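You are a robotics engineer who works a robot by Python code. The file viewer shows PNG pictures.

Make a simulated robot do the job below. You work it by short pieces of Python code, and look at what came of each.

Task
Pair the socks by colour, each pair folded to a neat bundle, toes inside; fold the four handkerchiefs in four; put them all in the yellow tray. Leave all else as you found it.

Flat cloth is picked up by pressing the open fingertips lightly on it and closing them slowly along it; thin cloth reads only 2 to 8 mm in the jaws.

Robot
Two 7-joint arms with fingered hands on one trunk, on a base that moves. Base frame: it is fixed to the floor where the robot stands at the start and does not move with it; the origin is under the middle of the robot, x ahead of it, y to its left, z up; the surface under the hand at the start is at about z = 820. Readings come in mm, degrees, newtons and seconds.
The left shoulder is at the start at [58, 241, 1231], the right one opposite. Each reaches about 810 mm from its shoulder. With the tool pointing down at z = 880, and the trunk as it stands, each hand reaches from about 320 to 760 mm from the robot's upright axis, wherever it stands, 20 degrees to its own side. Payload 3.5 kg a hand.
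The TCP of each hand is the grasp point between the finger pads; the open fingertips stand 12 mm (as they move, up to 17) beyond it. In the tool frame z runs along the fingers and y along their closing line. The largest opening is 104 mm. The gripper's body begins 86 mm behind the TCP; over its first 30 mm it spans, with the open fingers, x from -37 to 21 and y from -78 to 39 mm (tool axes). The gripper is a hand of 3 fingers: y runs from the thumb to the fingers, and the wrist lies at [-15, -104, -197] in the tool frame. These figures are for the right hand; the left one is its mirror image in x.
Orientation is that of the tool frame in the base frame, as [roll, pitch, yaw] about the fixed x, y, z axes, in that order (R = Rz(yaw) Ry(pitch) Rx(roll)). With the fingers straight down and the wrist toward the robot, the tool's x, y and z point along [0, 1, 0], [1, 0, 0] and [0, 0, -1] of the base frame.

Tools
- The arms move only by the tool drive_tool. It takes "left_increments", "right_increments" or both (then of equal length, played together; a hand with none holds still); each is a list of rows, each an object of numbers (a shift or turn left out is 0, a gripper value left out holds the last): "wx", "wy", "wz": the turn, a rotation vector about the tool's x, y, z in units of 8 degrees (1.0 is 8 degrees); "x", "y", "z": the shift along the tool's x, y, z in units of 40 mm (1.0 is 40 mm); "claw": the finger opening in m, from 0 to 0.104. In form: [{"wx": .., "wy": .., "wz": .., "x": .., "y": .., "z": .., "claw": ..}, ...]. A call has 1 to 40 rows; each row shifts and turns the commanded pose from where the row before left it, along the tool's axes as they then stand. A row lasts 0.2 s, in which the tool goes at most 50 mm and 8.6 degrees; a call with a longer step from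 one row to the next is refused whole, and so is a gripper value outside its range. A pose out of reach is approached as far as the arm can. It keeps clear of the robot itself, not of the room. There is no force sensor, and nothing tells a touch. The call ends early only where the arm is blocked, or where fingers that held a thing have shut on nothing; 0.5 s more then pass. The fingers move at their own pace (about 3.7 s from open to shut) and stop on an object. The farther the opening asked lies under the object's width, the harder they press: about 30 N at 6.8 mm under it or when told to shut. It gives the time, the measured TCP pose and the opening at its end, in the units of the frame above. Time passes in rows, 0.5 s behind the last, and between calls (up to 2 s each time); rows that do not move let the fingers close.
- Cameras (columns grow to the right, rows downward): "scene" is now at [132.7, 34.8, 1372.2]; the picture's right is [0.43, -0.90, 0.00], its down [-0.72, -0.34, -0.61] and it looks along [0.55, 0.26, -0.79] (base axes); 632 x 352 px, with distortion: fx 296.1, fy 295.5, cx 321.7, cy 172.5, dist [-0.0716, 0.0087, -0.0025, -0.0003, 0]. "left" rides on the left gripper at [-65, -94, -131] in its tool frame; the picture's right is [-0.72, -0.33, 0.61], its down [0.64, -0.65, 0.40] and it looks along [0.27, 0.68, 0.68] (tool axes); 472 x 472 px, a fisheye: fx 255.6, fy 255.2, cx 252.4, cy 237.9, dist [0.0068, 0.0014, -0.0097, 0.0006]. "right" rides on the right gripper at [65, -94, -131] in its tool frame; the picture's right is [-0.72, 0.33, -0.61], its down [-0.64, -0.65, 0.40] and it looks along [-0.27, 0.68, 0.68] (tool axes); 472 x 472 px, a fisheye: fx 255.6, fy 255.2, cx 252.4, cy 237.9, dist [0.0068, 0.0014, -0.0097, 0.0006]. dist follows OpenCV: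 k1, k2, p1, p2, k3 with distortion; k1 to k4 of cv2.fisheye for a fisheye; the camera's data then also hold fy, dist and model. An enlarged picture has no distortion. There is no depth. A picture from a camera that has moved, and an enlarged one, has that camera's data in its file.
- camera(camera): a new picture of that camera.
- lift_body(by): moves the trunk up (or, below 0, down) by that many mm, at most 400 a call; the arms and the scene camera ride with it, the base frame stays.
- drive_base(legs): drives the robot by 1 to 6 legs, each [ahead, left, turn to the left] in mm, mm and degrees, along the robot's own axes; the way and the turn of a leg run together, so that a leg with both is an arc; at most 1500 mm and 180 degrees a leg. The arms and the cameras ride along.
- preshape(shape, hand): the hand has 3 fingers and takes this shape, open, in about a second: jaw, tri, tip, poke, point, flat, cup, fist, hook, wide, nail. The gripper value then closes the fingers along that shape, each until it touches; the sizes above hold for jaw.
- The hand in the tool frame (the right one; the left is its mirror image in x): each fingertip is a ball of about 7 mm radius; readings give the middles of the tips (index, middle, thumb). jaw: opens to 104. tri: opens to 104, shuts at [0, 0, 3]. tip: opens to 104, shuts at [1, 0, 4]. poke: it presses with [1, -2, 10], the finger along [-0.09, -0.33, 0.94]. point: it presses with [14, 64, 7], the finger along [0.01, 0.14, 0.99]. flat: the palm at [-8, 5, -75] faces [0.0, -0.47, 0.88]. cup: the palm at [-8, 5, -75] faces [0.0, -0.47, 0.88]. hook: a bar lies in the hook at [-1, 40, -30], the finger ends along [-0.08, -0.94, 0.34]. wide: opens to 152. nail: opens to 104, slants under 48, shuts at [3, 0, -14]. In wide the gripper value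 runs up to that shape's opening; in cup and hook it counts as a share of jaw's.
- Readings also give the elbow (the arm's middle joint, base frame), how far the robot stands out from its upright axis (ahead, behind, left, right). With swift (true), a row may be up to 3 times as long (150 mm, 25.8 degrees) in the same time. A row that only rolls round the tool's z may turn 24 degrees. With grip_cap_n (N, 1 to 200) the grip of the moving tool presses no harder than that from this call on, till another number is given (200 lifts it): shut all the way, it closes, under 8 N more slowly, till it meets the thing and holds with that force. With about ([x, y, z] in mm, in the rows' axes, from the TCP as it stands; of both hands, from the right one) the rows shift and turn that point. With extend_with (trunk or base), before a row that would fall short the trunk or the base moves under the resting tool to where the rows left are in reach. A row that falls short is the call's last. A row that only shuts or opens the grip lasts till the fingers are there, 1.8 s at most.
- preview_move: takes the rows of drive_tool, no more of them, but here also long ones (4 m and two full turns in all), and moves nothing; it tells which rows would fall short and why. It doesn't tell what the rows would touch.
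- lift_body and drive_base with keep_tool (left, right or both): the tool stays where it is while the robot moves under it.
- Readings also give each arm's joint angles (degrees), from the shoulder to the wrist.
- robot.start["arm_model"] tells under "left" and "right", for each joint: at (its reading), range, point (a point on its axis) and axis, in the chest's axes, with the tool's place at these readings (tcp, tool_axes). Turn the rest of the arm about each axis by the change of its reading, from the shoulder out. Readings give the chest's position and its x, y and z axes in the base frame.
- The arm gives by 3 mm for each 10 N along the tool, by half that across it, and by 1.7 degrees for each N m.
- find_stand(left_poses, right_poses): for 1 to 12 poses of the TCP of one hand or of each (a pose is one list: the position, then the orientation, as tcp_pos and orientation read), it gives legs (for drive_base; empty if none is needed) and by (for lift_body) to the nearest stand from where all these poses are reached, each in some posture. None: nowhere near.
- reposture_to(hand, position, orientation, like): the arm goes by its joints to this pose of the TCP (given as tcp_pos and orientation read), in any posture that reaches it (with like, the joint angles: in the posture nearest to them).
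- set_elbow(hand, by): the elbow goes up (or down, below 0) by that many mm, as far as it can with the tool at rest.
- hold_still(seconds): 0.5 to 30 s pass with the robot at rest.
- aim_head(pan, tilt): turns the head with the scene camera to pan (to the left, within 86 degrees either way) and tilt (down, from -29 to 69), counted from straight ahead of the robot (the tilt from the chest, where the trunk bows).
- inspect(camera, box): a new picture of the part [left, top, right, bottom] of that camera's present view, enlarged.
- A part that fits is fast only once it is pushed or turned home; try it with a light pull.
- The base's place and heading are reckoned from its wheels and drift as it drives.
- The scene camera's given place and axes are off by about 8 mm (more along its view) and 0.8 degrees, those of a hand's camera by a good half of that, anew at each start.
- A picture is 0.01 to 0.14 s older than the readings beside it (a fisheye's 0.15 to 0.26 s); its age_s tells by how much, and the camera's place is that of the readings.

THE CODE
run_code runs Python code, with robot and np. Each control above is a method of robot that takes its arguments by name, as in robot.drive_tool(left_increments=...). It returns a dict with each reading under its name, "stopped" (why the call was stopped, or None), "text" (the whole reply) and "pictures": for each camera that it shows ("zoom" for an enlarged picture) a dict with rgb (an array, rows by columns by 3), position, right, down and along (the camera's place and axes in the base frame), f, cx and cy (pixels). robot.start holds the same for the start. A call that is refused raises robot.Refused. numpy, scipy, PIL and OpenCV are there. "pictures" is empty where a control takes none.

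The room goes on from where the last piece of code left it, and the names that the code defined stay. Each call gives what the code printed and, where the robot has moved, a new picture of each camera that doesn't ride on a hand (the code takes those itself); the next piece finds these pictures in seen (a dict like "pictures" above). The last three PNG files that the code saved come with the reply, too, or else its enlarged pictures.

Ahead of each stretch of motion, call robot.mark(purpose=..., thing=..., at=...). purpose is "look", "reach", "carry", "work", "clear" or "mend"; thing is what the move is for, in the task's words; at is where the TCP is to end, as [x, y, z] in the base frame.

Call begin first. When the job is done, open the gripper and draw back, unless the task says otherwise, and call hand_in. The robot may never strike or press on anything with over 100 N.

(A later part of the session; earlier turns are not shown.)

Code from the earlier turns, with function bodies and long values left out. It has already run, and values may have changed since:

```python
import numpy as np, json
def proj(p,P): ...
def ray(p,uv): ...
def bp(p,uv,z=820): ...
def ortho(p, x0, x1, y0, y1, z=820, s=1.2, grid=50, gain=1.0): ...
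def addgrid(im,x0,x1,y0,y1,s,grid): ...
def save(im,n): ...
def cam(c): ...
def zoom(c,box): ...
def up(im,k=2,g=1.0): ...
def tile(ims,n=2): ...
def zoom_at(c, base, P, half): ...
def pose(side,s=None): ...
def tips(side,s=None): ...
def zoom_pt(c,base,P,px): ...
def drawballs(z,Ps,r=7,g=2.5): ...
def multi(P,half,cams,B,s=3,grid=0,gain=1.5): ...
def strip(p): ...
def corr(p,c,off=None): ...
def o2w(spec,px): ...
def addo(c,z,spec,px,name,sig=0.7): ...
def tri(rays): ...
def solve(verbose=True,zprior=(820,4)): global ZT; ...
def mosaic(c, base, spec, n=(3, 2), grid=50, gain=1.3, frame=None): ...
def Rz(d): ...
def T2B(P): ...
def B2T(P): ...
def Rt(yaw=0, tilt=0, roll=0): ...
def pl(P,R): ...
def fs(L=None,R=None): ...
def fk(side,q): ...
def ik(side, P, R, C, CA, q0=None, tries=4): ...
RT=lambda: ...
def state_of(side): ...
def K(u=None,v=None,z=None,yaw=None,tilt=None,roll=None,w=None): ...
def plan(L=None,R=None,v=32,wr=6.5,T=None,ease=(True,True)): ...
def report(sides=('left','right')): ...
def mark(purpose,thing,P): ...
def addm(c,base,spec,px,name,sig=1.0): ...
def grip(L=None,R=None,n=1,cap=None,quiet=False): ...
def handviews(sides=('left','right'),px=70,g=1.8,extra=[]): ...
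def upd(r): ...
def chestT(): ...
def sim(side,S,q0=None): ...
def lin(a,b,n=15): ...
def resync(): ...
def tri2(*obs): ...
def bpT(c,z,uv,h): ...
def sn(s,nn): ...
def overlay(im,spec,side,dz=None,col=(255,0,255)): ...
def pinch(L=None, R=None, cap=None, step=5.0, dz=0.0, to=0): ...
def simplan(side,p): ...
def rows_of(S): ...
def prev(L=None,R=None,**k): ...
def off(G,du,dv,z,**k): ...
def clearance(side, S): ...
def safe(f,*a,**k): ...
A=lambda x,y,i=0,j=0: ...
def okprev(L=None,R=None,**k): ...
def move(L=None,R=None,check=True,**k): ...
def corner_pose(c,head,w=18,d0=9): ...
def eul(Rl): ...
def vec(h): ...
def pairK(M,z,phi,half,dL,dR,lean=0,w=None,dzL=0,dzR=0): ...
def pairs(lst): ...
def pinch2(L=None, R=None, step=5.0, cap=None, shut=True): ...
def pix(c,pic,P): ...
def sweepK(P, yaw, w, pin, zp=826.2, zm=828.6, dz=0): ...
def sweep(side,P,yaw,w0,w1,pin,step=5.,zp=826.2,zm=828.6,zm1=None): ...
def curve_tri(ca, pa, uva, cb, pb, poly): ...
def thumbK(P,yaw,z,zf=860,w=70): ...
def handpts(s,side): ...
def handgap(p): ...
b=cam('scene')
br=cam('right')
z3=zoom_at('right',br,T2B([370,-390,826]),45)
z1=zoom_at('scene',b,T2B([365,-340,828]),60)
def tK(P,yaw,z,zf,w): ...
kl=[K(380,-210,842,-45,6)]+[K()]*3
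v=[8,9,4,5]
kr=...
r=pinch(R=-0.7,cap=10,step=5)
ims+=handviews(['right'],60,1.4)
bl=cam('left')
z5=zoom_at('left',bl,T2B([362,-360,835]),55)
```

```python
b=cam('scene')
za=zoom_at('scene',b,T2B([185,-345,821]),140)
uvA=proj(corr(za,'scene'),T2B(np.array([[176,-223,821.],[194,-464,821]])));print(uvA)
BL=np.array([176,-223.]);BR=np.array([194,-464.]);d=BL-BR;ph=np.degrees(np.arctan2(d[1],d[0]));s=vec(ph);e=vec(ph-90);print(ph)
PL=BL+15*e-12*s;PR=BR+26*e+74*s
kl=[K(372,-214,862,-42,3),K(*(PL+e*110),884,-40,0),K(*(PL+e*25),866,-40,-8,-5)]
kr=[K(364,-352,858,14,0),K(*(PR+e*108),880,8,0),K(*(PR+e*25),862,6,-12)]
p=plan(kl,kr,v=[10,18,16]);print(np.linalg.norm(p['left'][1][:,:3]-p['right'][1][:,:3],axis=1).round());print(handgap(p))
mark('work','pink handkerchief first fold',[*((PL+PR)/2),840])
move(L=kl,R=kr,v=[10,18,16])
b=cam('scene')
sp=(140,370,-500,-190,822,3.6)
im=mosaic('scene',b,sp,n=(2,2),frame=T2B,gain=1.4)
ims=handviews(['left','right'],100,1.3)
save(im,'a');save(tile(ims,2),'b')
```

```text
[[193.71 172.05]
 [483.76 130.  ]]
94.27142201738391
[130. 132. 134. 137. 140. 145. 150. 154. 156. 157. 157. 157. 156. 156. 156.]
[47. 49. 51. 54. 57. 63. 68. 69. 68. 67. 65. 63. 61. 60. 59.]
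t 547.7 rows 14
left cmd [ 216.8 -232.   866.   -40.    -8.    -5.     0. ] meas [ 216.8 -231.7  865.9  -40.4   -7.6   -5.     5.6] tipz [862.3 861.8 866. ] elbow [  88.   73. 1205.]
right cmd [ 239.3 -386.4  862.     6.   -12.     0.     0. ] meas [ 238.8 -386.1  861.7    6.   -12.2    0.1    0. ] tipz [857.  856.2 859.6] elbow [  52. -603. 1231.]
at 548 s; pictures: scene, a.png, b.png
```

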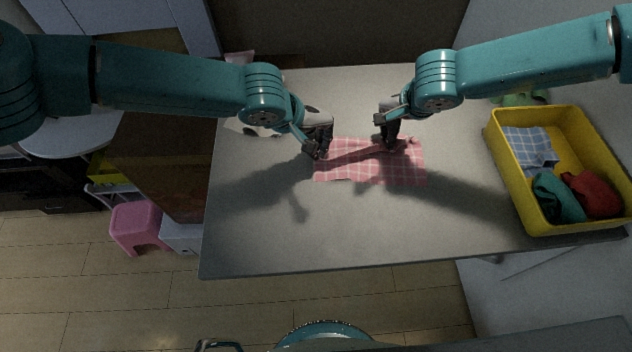

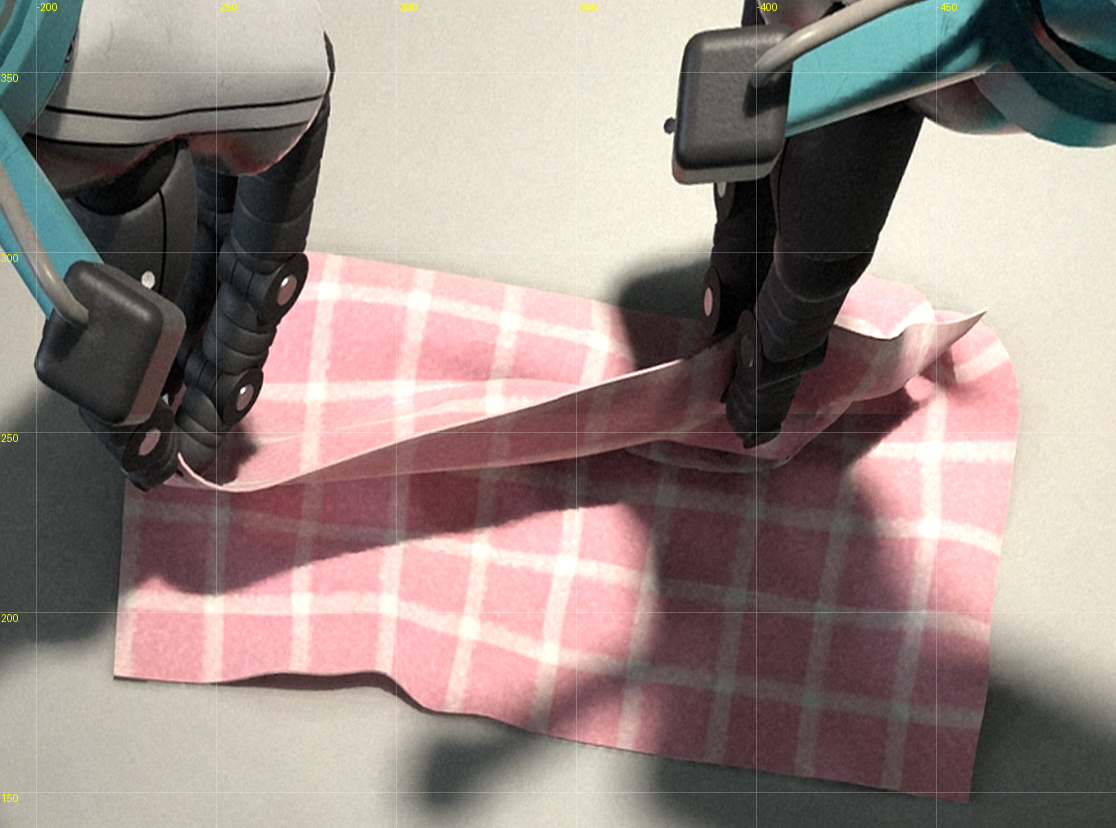

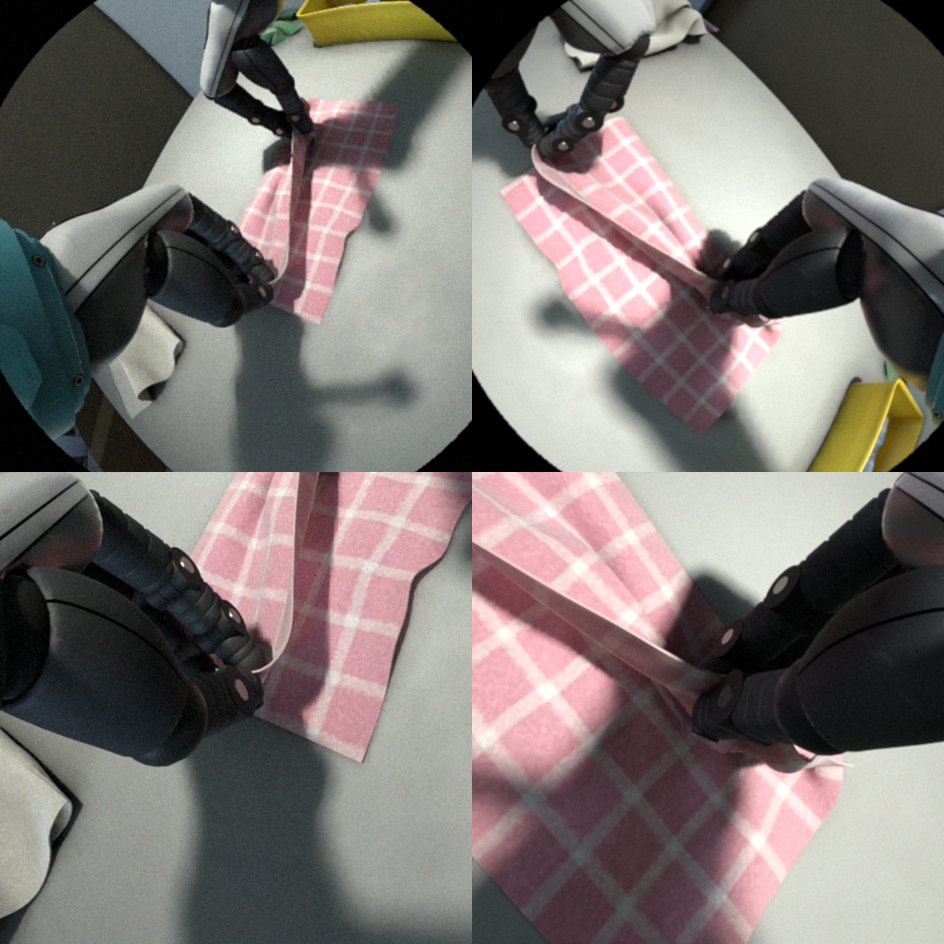

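```python
report()
```

```text
left cmd [ 216.8 -232.   866.   -40.    -8.    -5.     0. ] meas [ 216.8 -231.7  865.9  -40.4   -7.6   -5.     5.6] tipz [862.3 861.8 866. ] elbow [  88.   73. 1205.]
right cmd [ 239.3 -386.4  862.     6.   -12.     0.     0. ] meas [ 238.8 -386.1  861.7    6.   -12.2    0.1    0. ] tipz [857.  856.2 859.6] elbow [  52. -603. 1231.]
at 548 s; pictures: none, as the robot has not moved
```

```python
b=cam('scene')
spec=(60,420,-560,-130,822,2.2)
m=mosaic('scene',b,spec,n=(2,2),frame=T2B)
save(overlay(overlay(m,spec,'left'),spec,'right'),'a.png')
save(tile(handviews(),2),'b.png')
save(up(b['rgb'],2,1.2),'c.png')
```

```text
at 548 s; pictures: a.png.png, b.png.png, c.png.png
```

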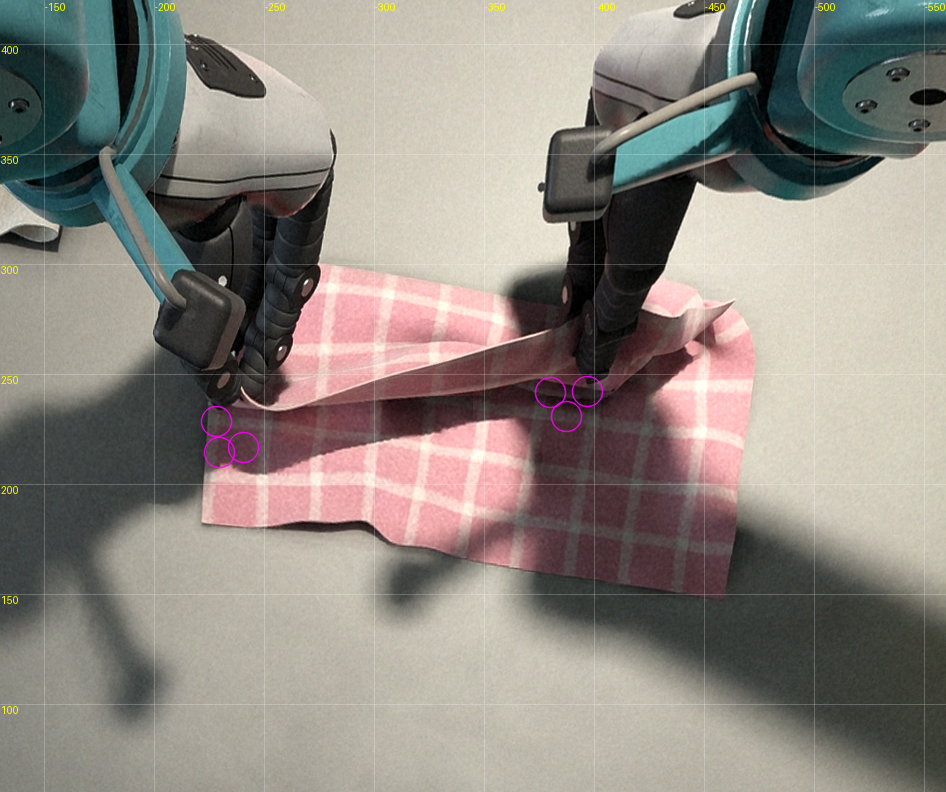

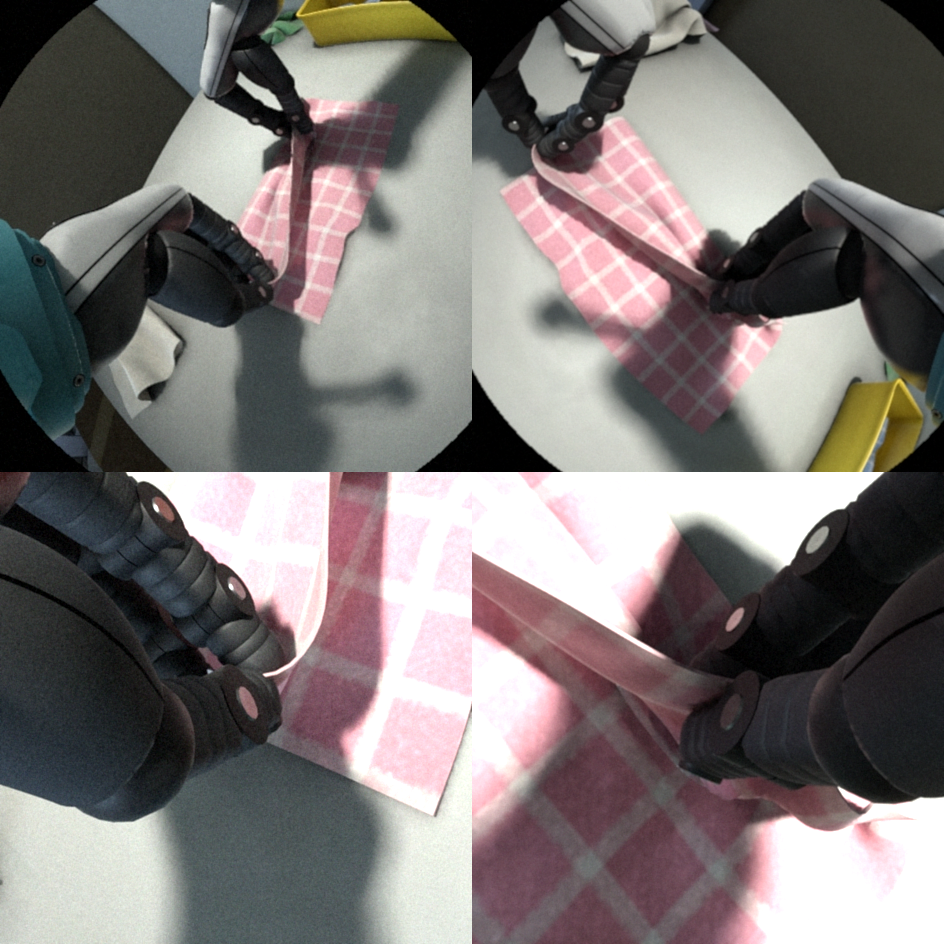

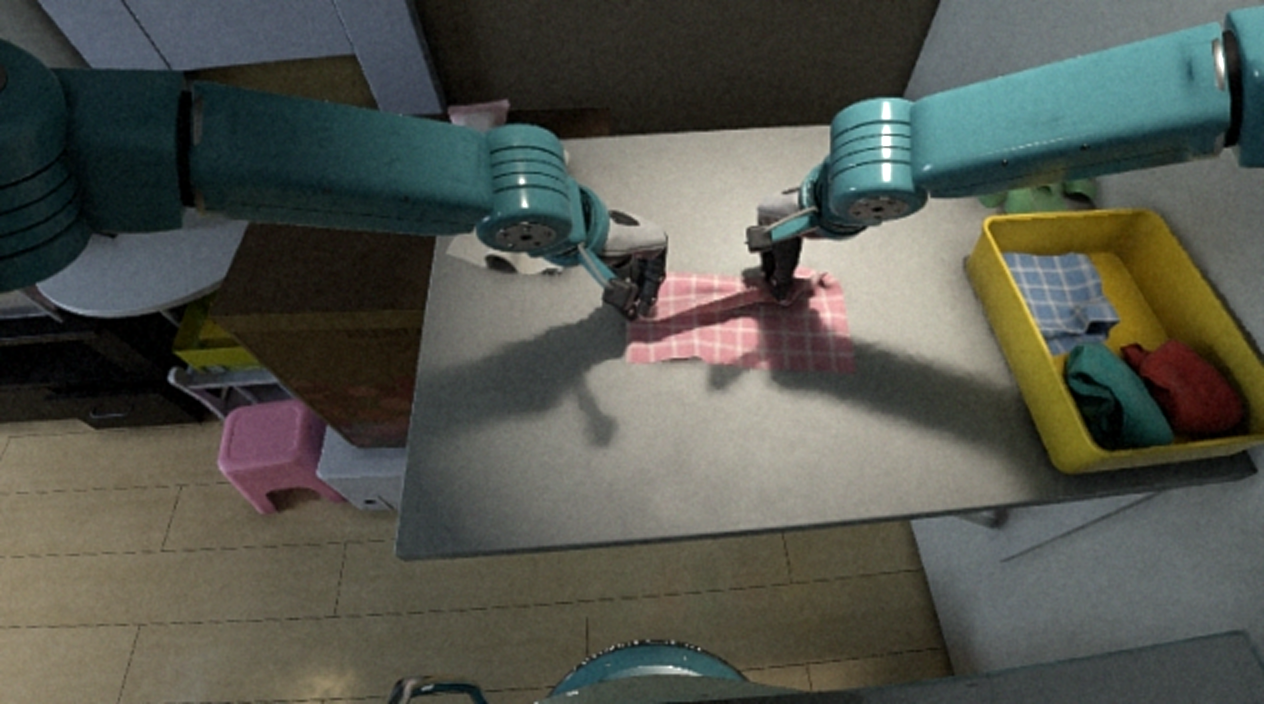

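```python
mark('work','pink handkerchief',[190,-313,845])
move(L=[K(206,-234,857,-42,-2,-3),K(197,-236,846,-44,3,0)],R=[K(210,-388,857,0,-3,0),K(186,-390,847,-7,5,0)],v=14)
b=cam('scene')
spec=(60,420,-560,-130,822,2.2)
m=mosaic('scene',b,spec,n=(2,2),frame=T2B)
save(overlay(overlay(m,spec,'left'),spec,'right'),'a')
save(tile(handviews(g=1.2),2),'b')
```

```text
t 549.1 rows 6
left cmd [ 197. -236.  846.  -44.    3.    0.    0.] meas [ 197.7 -235.2  846.5  -44.3    3.     0.2    5.6] tipz [843.4 844.6 846. ] elbow [  77.   98. 1168.]
right cmd [ 186. -390.  847.   -7.    5.    0.    0.] meas [ 186.5 -389.6  847.1   -6.9    4.7    0.1    0. ] tipz [843.  842.3 841.9] elbow [  33. -625. 1185.]
at 549 s; pictures: scene, a.png, b.png
```

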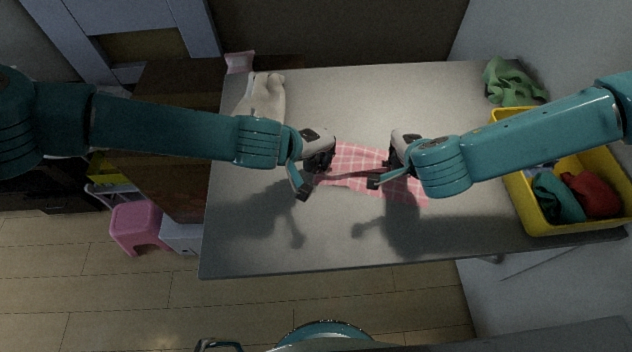

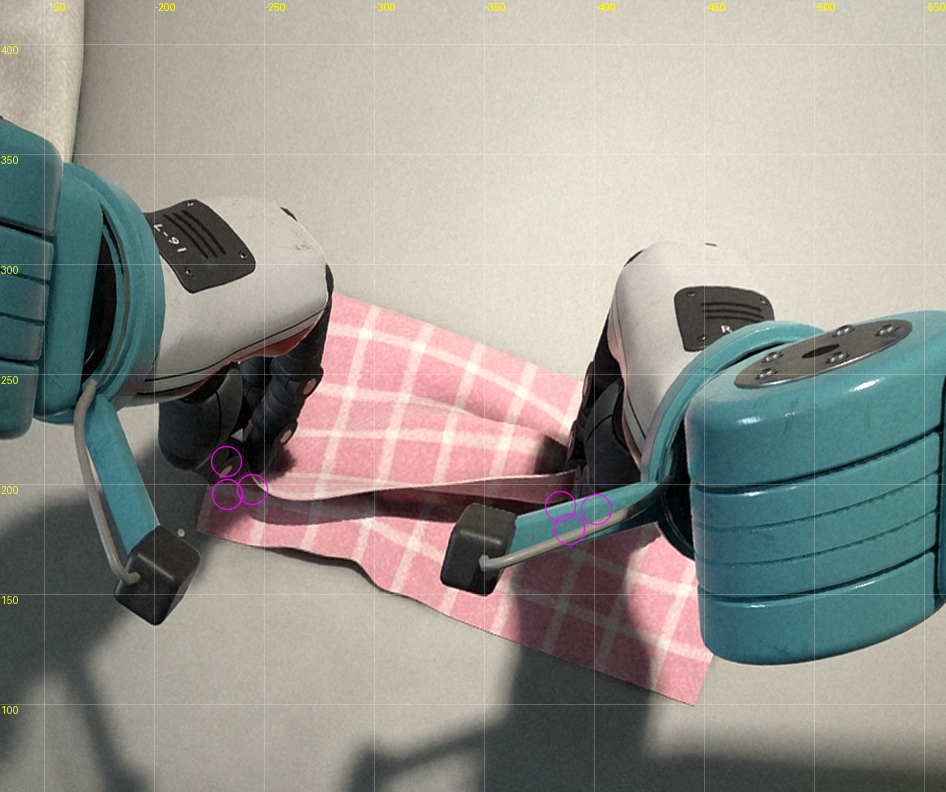

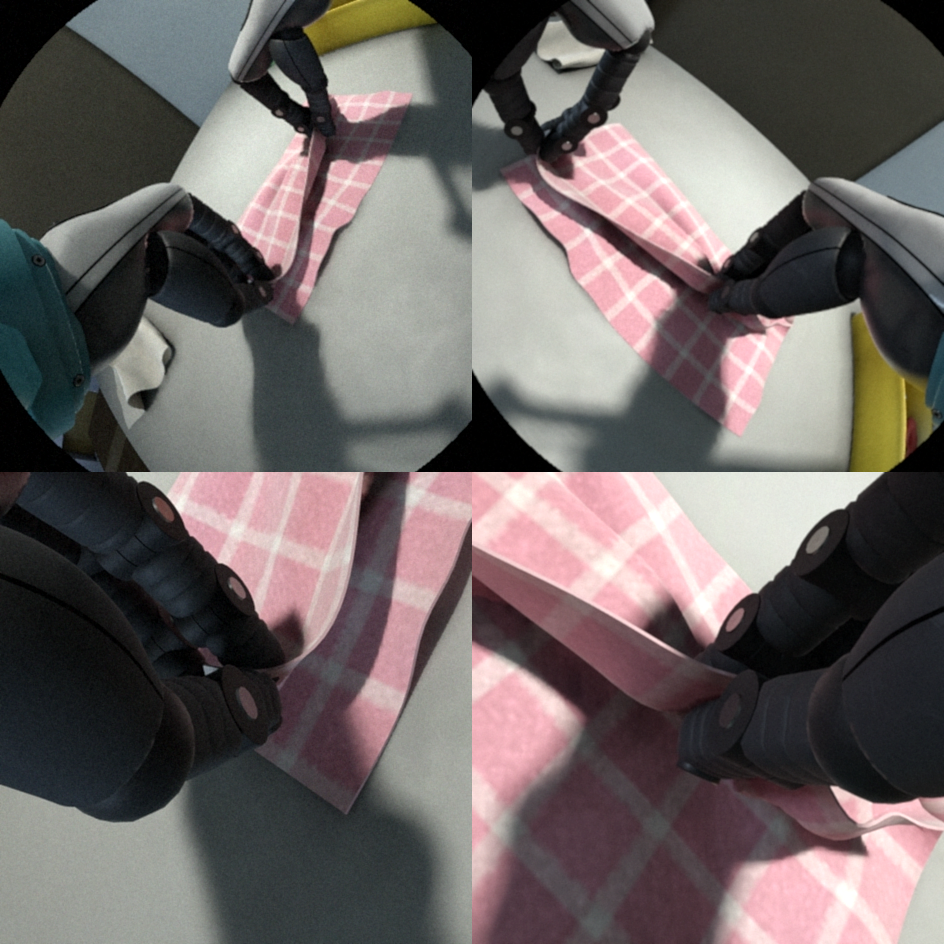

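```python
bl=cam('left');br=cam('right')
z1=zoom('left',[225,70,425,270]);z2=zoom('right',[60,110,260,310]);z3=zoom('right',[200,250,380,430]);z4=zoom('left',[270,80,370,180])
save(tile([up(z['rgb'],1,1.3) for z in (z1,z2,z3,z4)],2),'a')
```

```text
at 549 s; pictures: a.png
```

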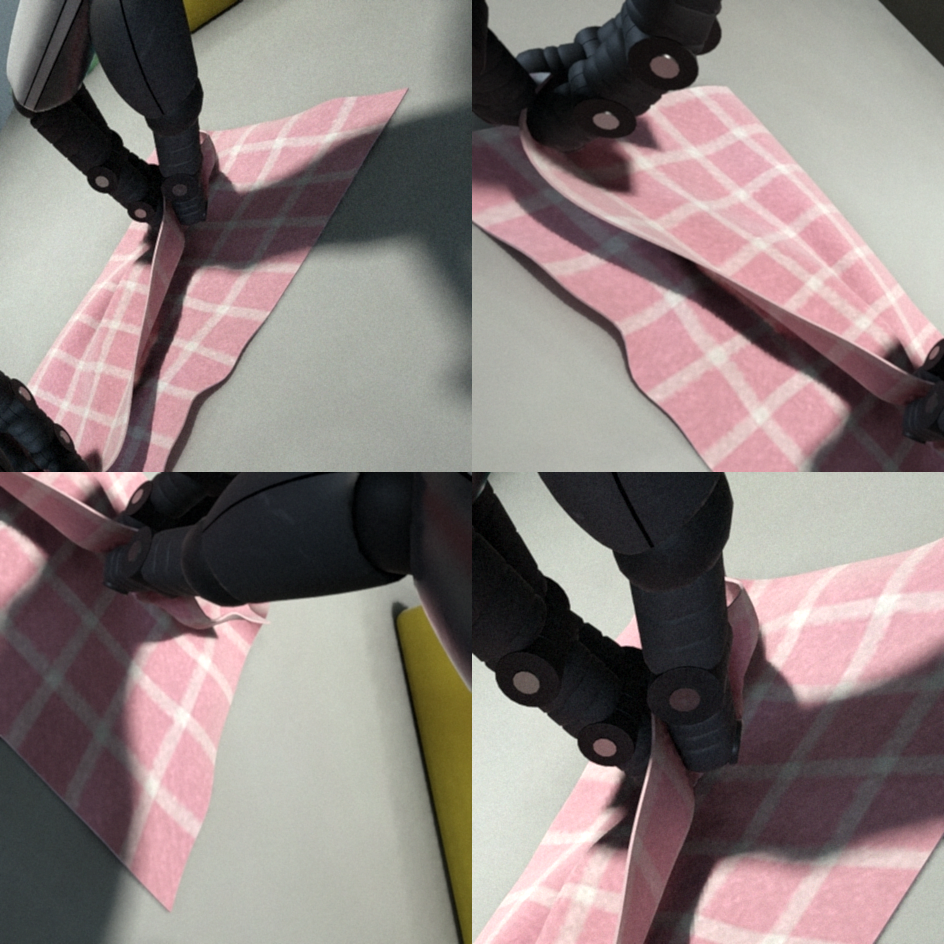

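```python
BL=np.array([179,-220.]);e=vec(-19.6);s=vec(70.4)
def ES(a,b): return BL+a*e+b*s
mark('mend','pink handkerchief',[233,-329,912])
move(L=[K(*ES(46,-9),877,-50,3,0),K(*ES(85,-9),914,-55,0,0)],R=[K(*ES(68,-159),882,-14,4,0),K(*ES(95,-160),912,-20,0,0)],v=16)
b=cam('scene')
spec=(60,420,-560,-130,822,2.2)
m=mosaic('scene',b,spec,n=(2,2),frame=T2B)
save(overlay(overlay(m,spec,'left'),spec,'right'),'a')
save(tile([up(cam(c)['rgb'],2,1.3) for c in('left','right')],2),'b')
```

```text
t 551.3 rows 8
left cmd [ 256.1 -257.   914.   -55.     0.     0.     0. ] meas [ 255.8 -256.7  913.6  -55.4   -0.2   -0.     5.6] tipz [910.2 911.3 913.3] elbow [  91.   56. 1239.]
right cmd [ 214.8 -402.6  912.   -20.     0.     0.     0. ] meas [ 214.9 -402.4  911.8  -19.9   -0.2    0.     0. ] tipz [908.7 906.8 907.2] elbow [  37. -626. 1224.]
at 551 s; pictures: scene, a.png, b.png
```

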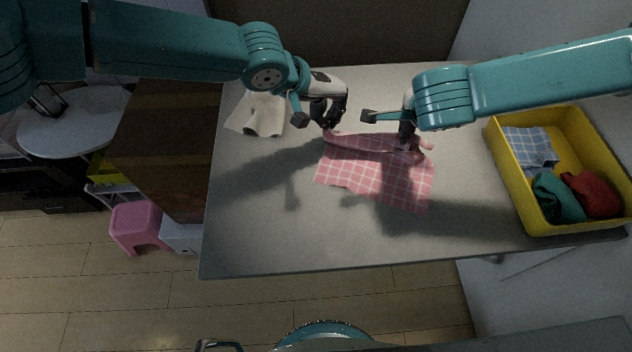

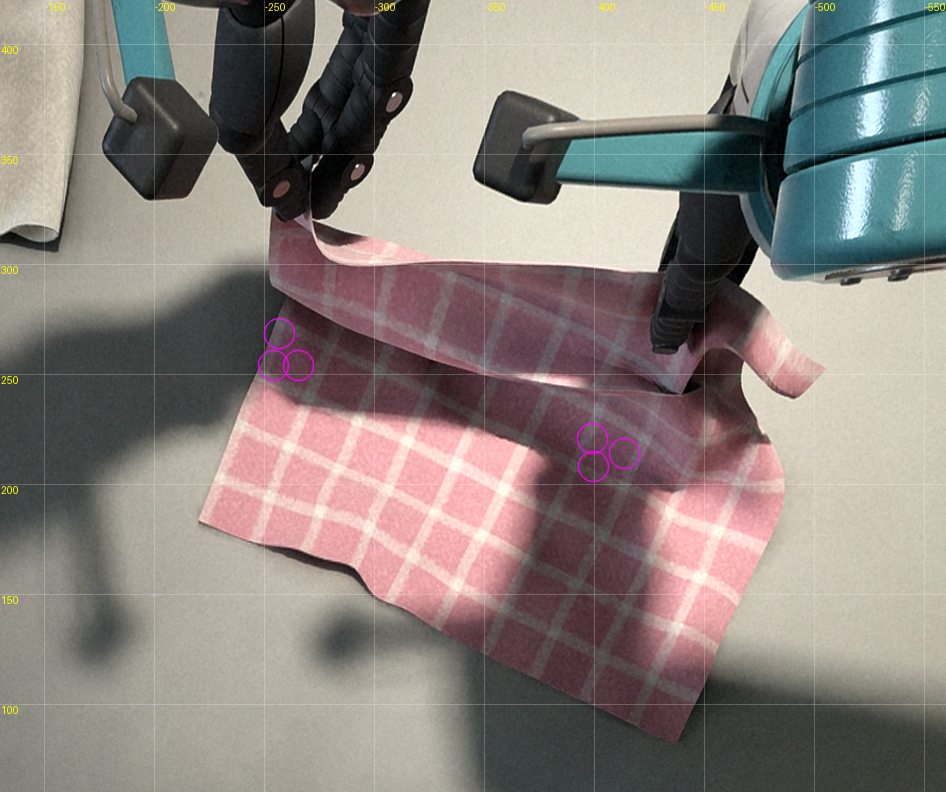

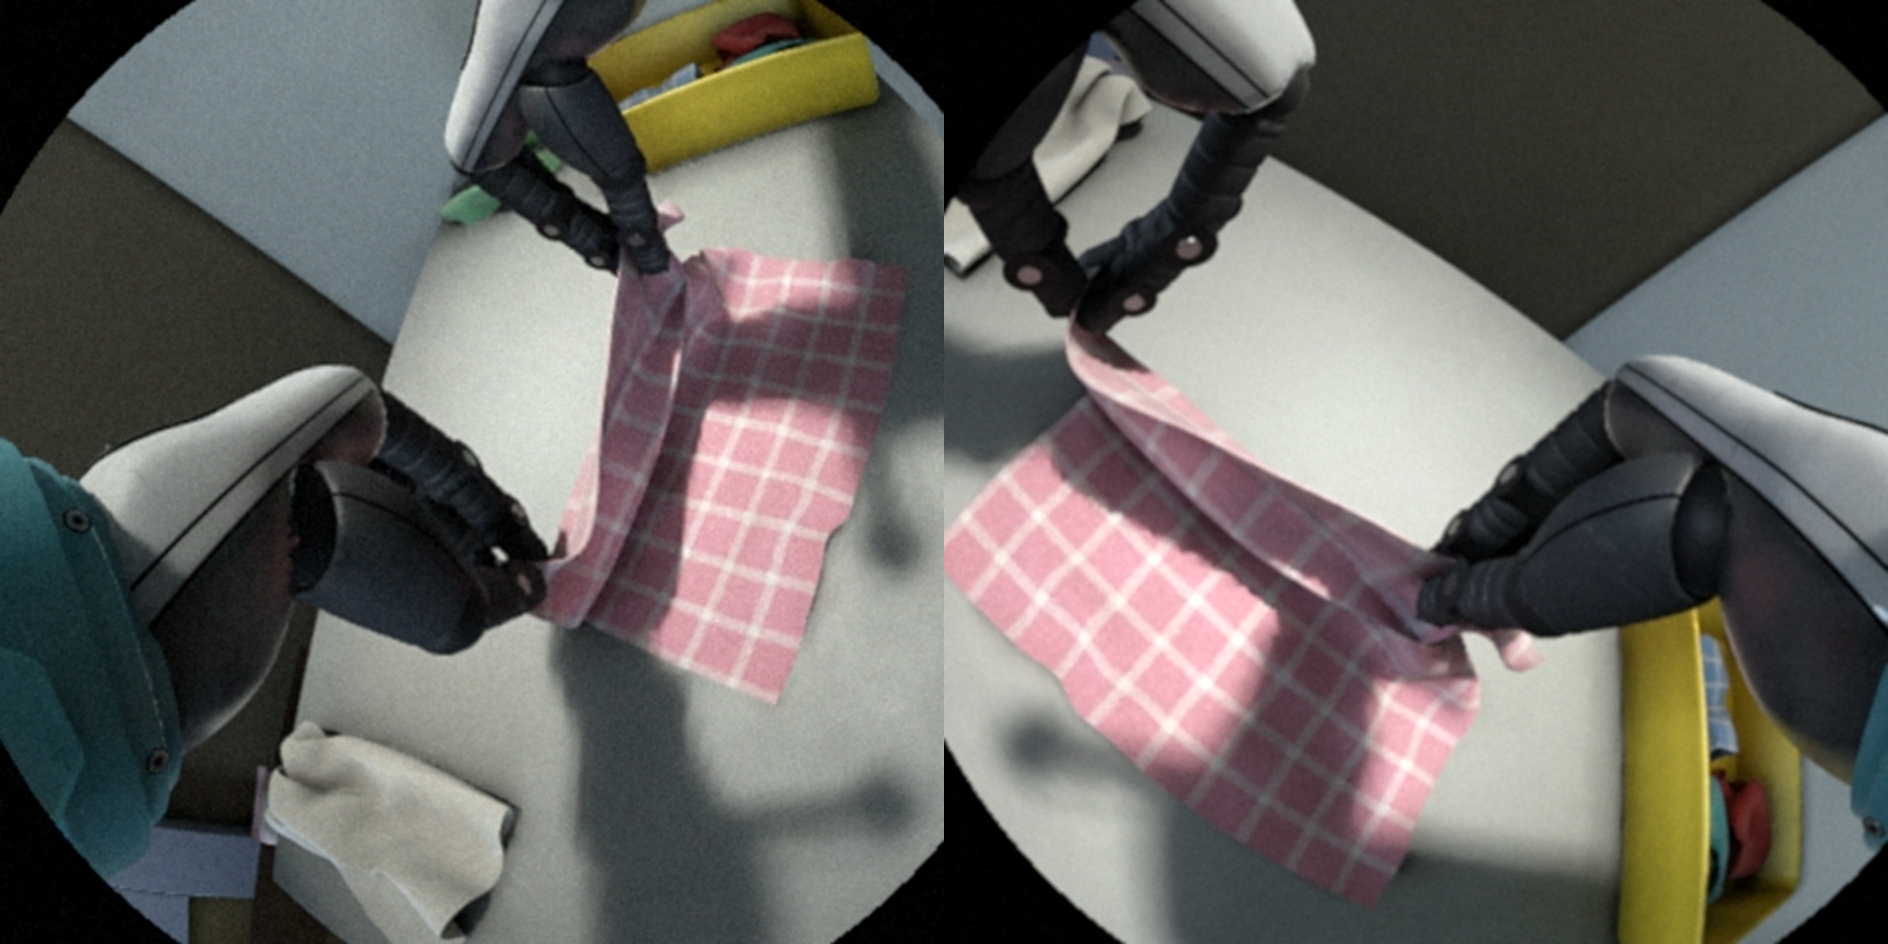

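```python
z1=zoom('left',[280,90,380,190]);z2=zoom('right',[190,260,310,380]);z3=zoom('scene',[375,120,445,175])
save(tile([up(z['rgb'],1,1.9) for z in (z1,z2)],2),'a');save(up(z3['rgb'],2,2.2),'b')
```

```text
at 551 s; pictures: a.png, b.png
```

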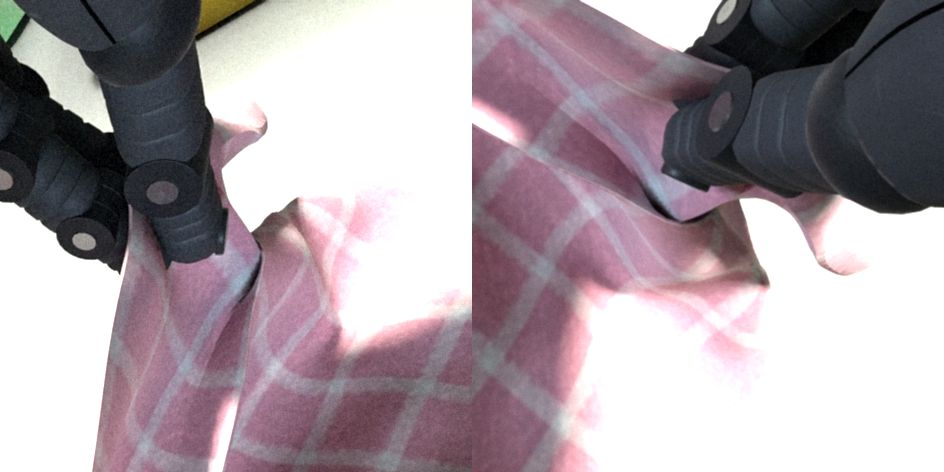

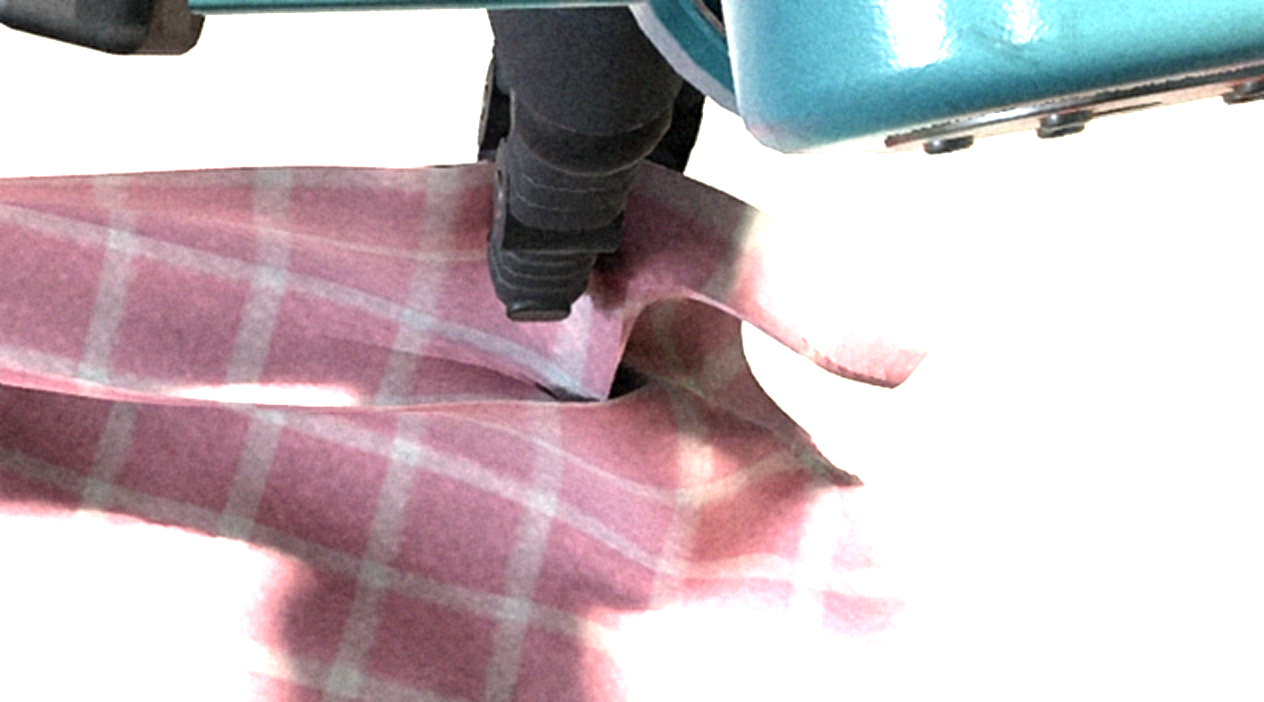

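```python
BL=np.array([183,-220.]);e=vec(-24.6);s=vec(65.4)
mark('work','pink handkerchief',[*ES(40,-85),842])
move(L=[K(*ES(62,-7),892,-56,1,0),K(*ES(38,-10),866,-58,2,0),K(*ES(16,-12),839,-60,3,0)],R=[K(*ES(101,-154),888,-24,2,0),K(*ES(83,-156),868,-25,5,0),K(*ES(62,-158),846,-25,8,0)],v=17)
pinch2(R=(1,44),step=7)
b=cam('scene')
spec=(40,400,-560,-130,822,2.2)
m=mosaic('scene',b,spec,n=(2,2),frame=T2B)
save(overlay(overlay(m,spec,'left'),spec,'right'),'a')
save(tile([up(cam(c)['rgb'],2,1.3) for c in('left','right')],2),'b')
```

```text
t 553.5 rows 8
left cmd [ 192.6 -237.6  839.   -60.     3.     0.     0. ] meas [ 192.5 -237.5  838.9  -60.4    3.    -0.2    5.6] tipz [835.9 836.9 838.4] elbow [  76.  101. 1170.]
right cmd [ 173.6 -389.5  846.   -25.     8.     0.     0. ] meas [ 173.8 -389.5  846.1  -24.8    7.8   -0.2    0. ] tipz [842.5 841.3 840.5] elbow [  50. -591. 1167.]
t 555.5
right cmd [ 153.7 -380.2  846.   -25.     8.     0.    44. ] meas [ 153.8 -379.8  846.2  -24.8    7.8   -0.2   41.6] tipz [845.8 846.7 839. ] elbow [  51. -585. 1159.]
at 556 s; pictures: scene, a.png, b.png
```

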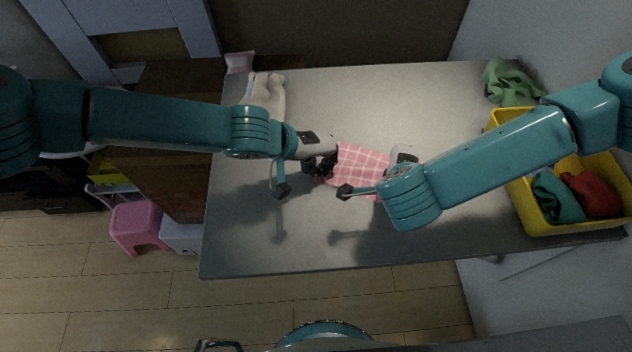

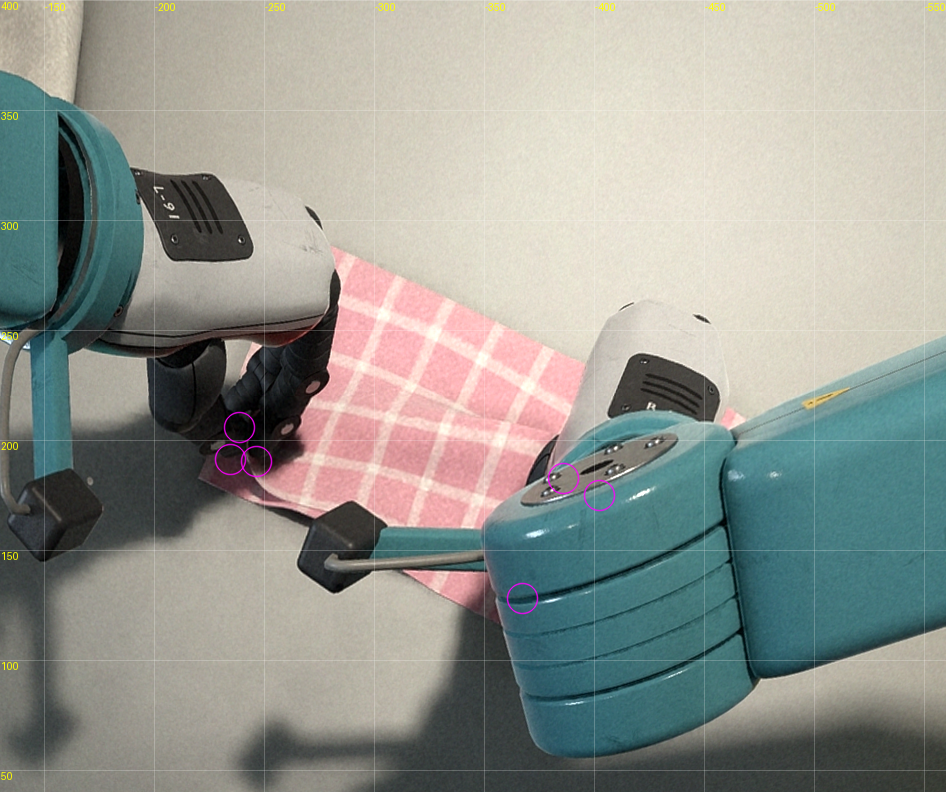

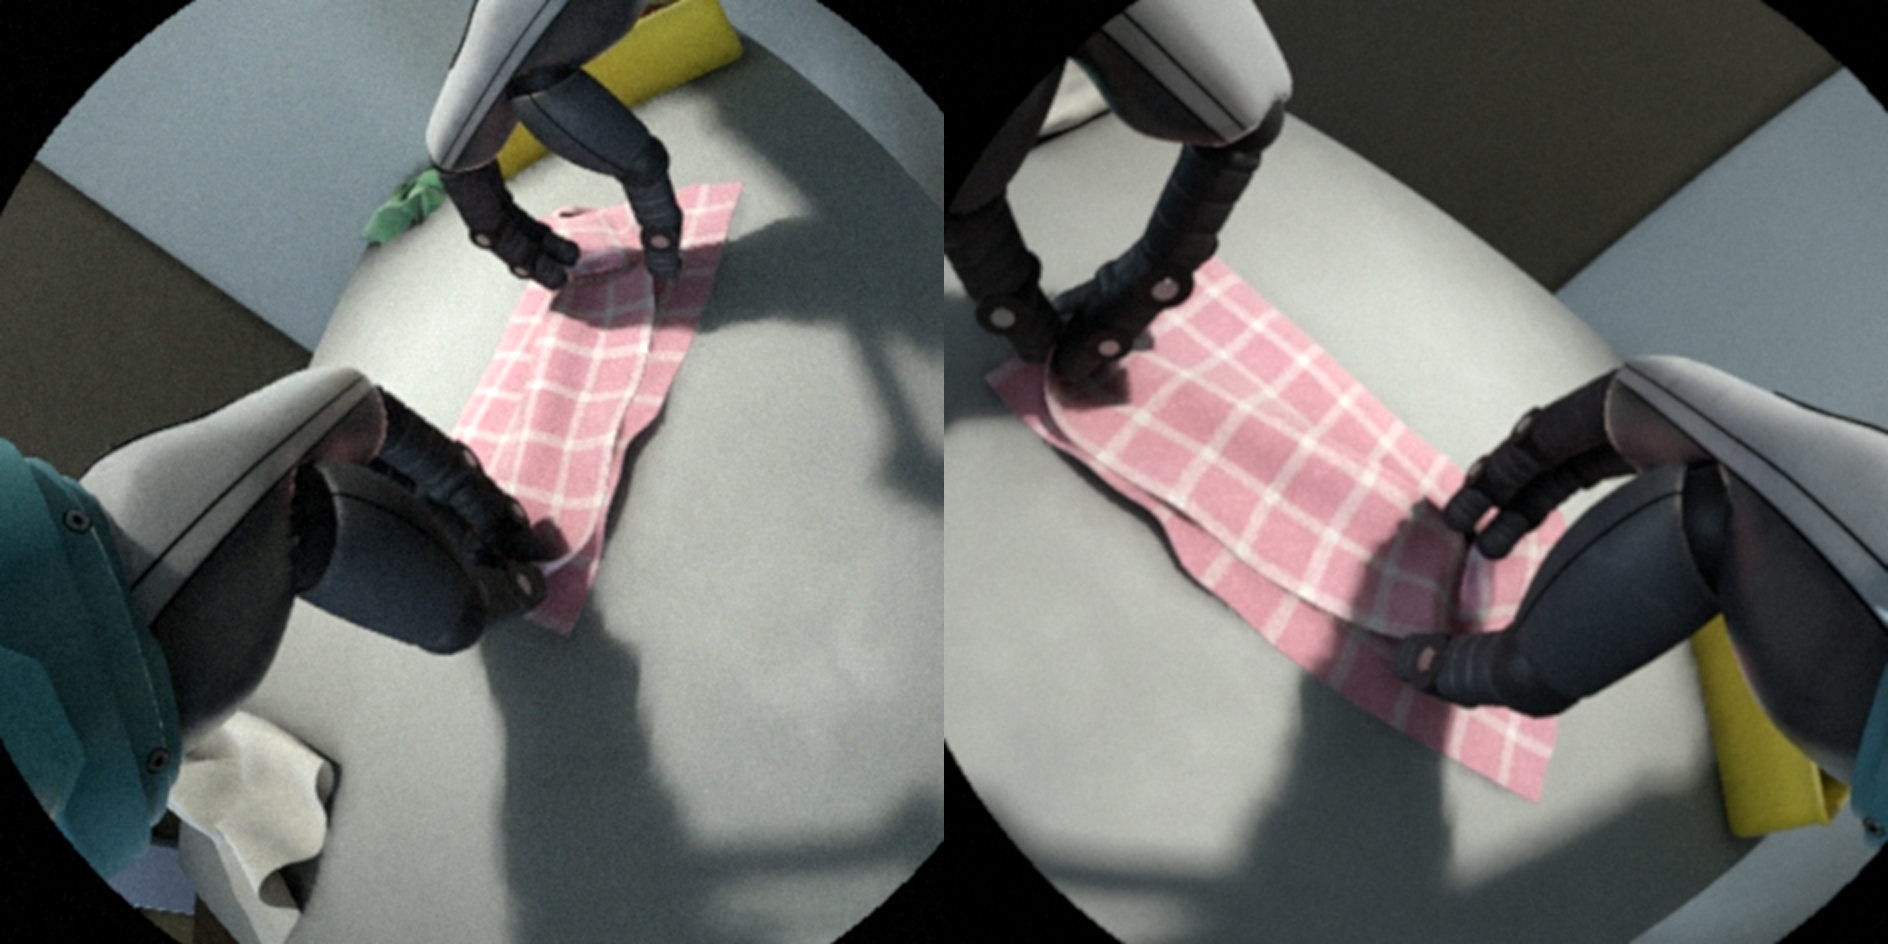

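```python
z1=zoom('left',[255,80,375,200]);z2=zoom('right',[205,230,345,370]);z3=zoom('left',[265,90,335,160])
save(tile([up(z['rgb'],2,1.1) for z in (z1,z2)],2),'a');save(up(z3['rgb'],2,1.1),'b')
```

```text
at 556 s; pictures: a.png, b.png
```

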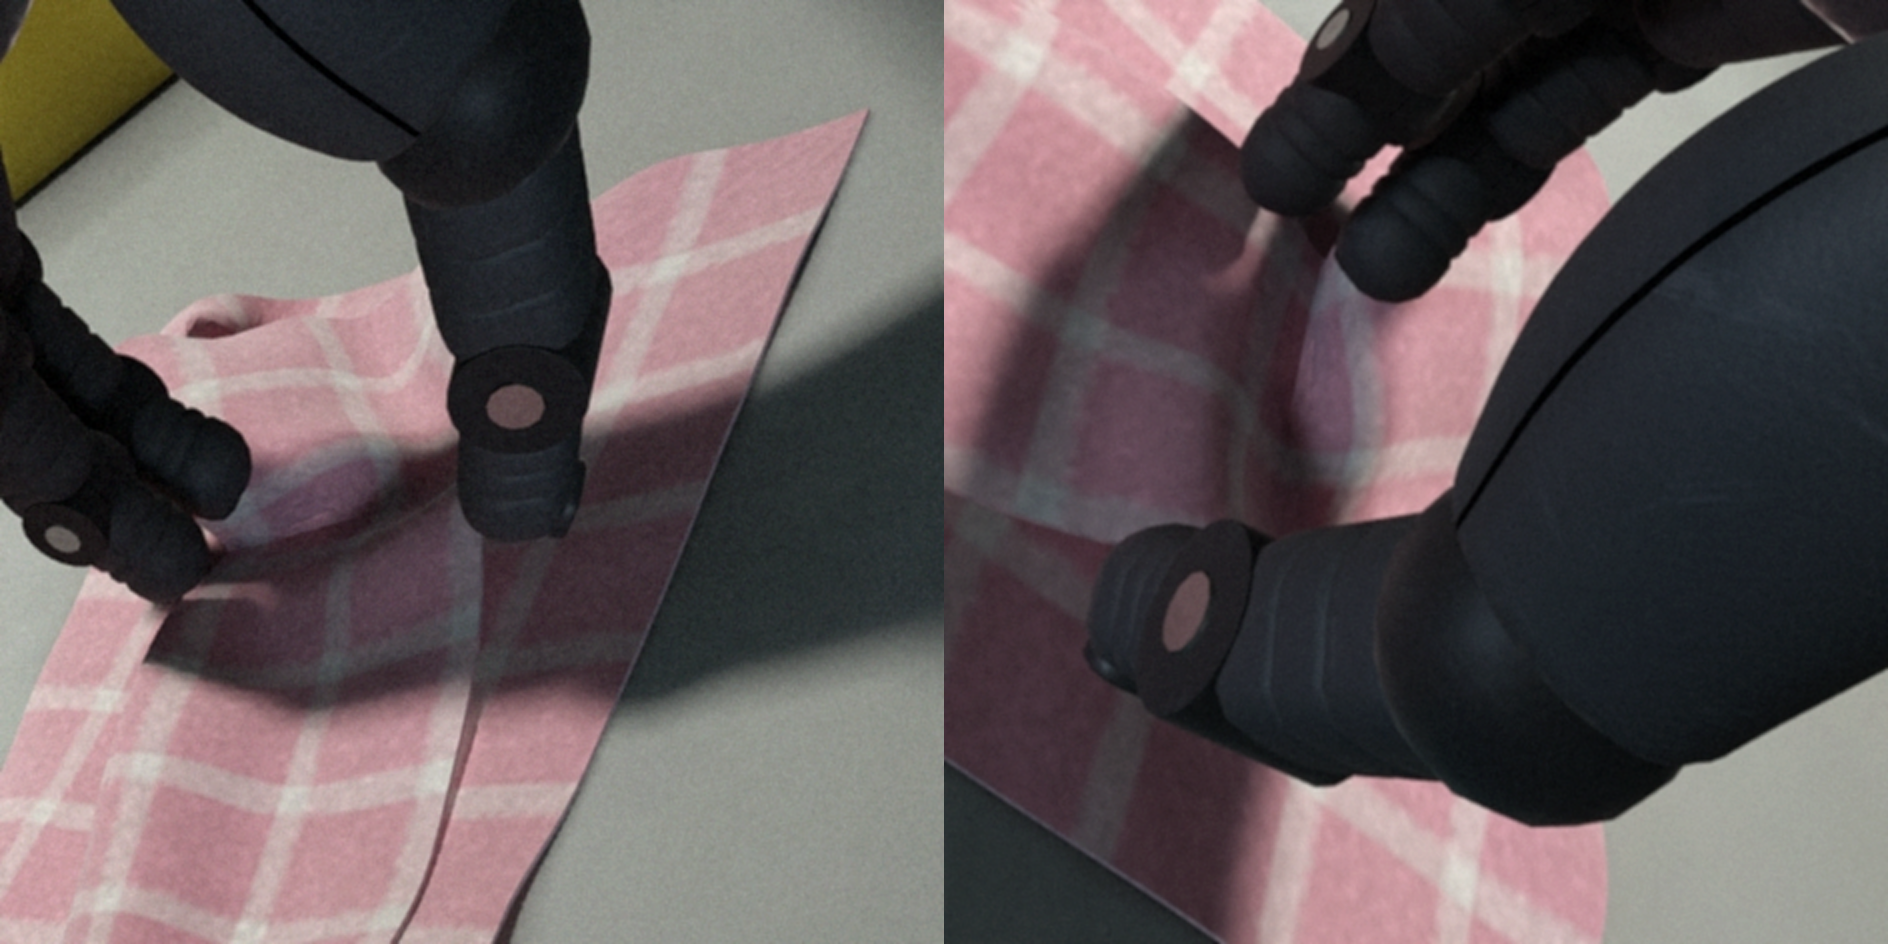

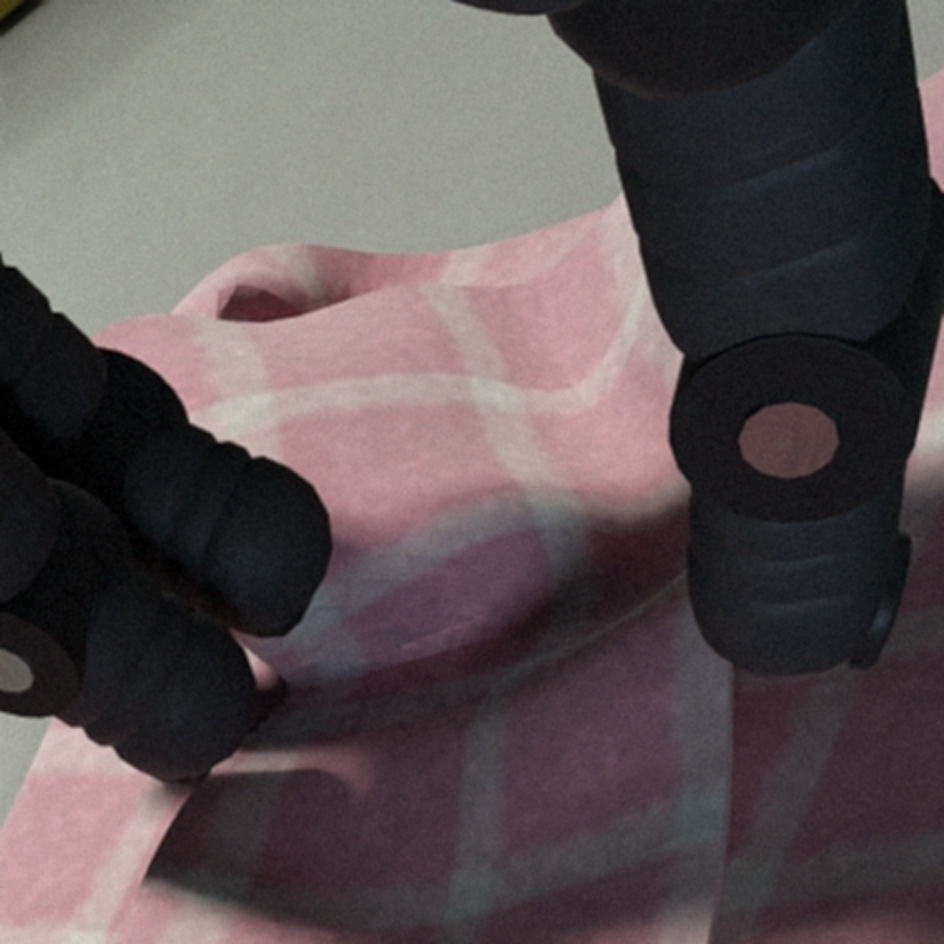

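```python
mark('reach','pink handkerchief',[165,-445,900])
move(R=[K(157,-388,872,-18,6,0),K(168,-440,900,15,0,0,44)],v=22)
b=cam('scene')
spec=(40,400,-560,-130,822,2.2)
bl=cam('left');br=cam('right')
spec=(50,270,-520,-300,824,3.5)
ms=[mosaic(c,bb,spec,n=(1,1),frame=T2B,gain=1.2,grid=25) for c,bb in(('left',bl),('right',br))]
save(tile(ms,2),'a')
save(tile([up(bb['rgb'],2,1.3) for bb in(bl,br)],2),'b')
```

```text
t 557.7 rows 8
right cmd [ 168. -440.  900.   15.    0.    0.   44.] meas [ 168.4 -440.3  900.1   14.9   -0.2    0.1   43. ] tipz [895.7 896.6 897.5] elbow [ -42. -704. 1224.]
at 558 s; pictures: scene, a.png, b.png
```

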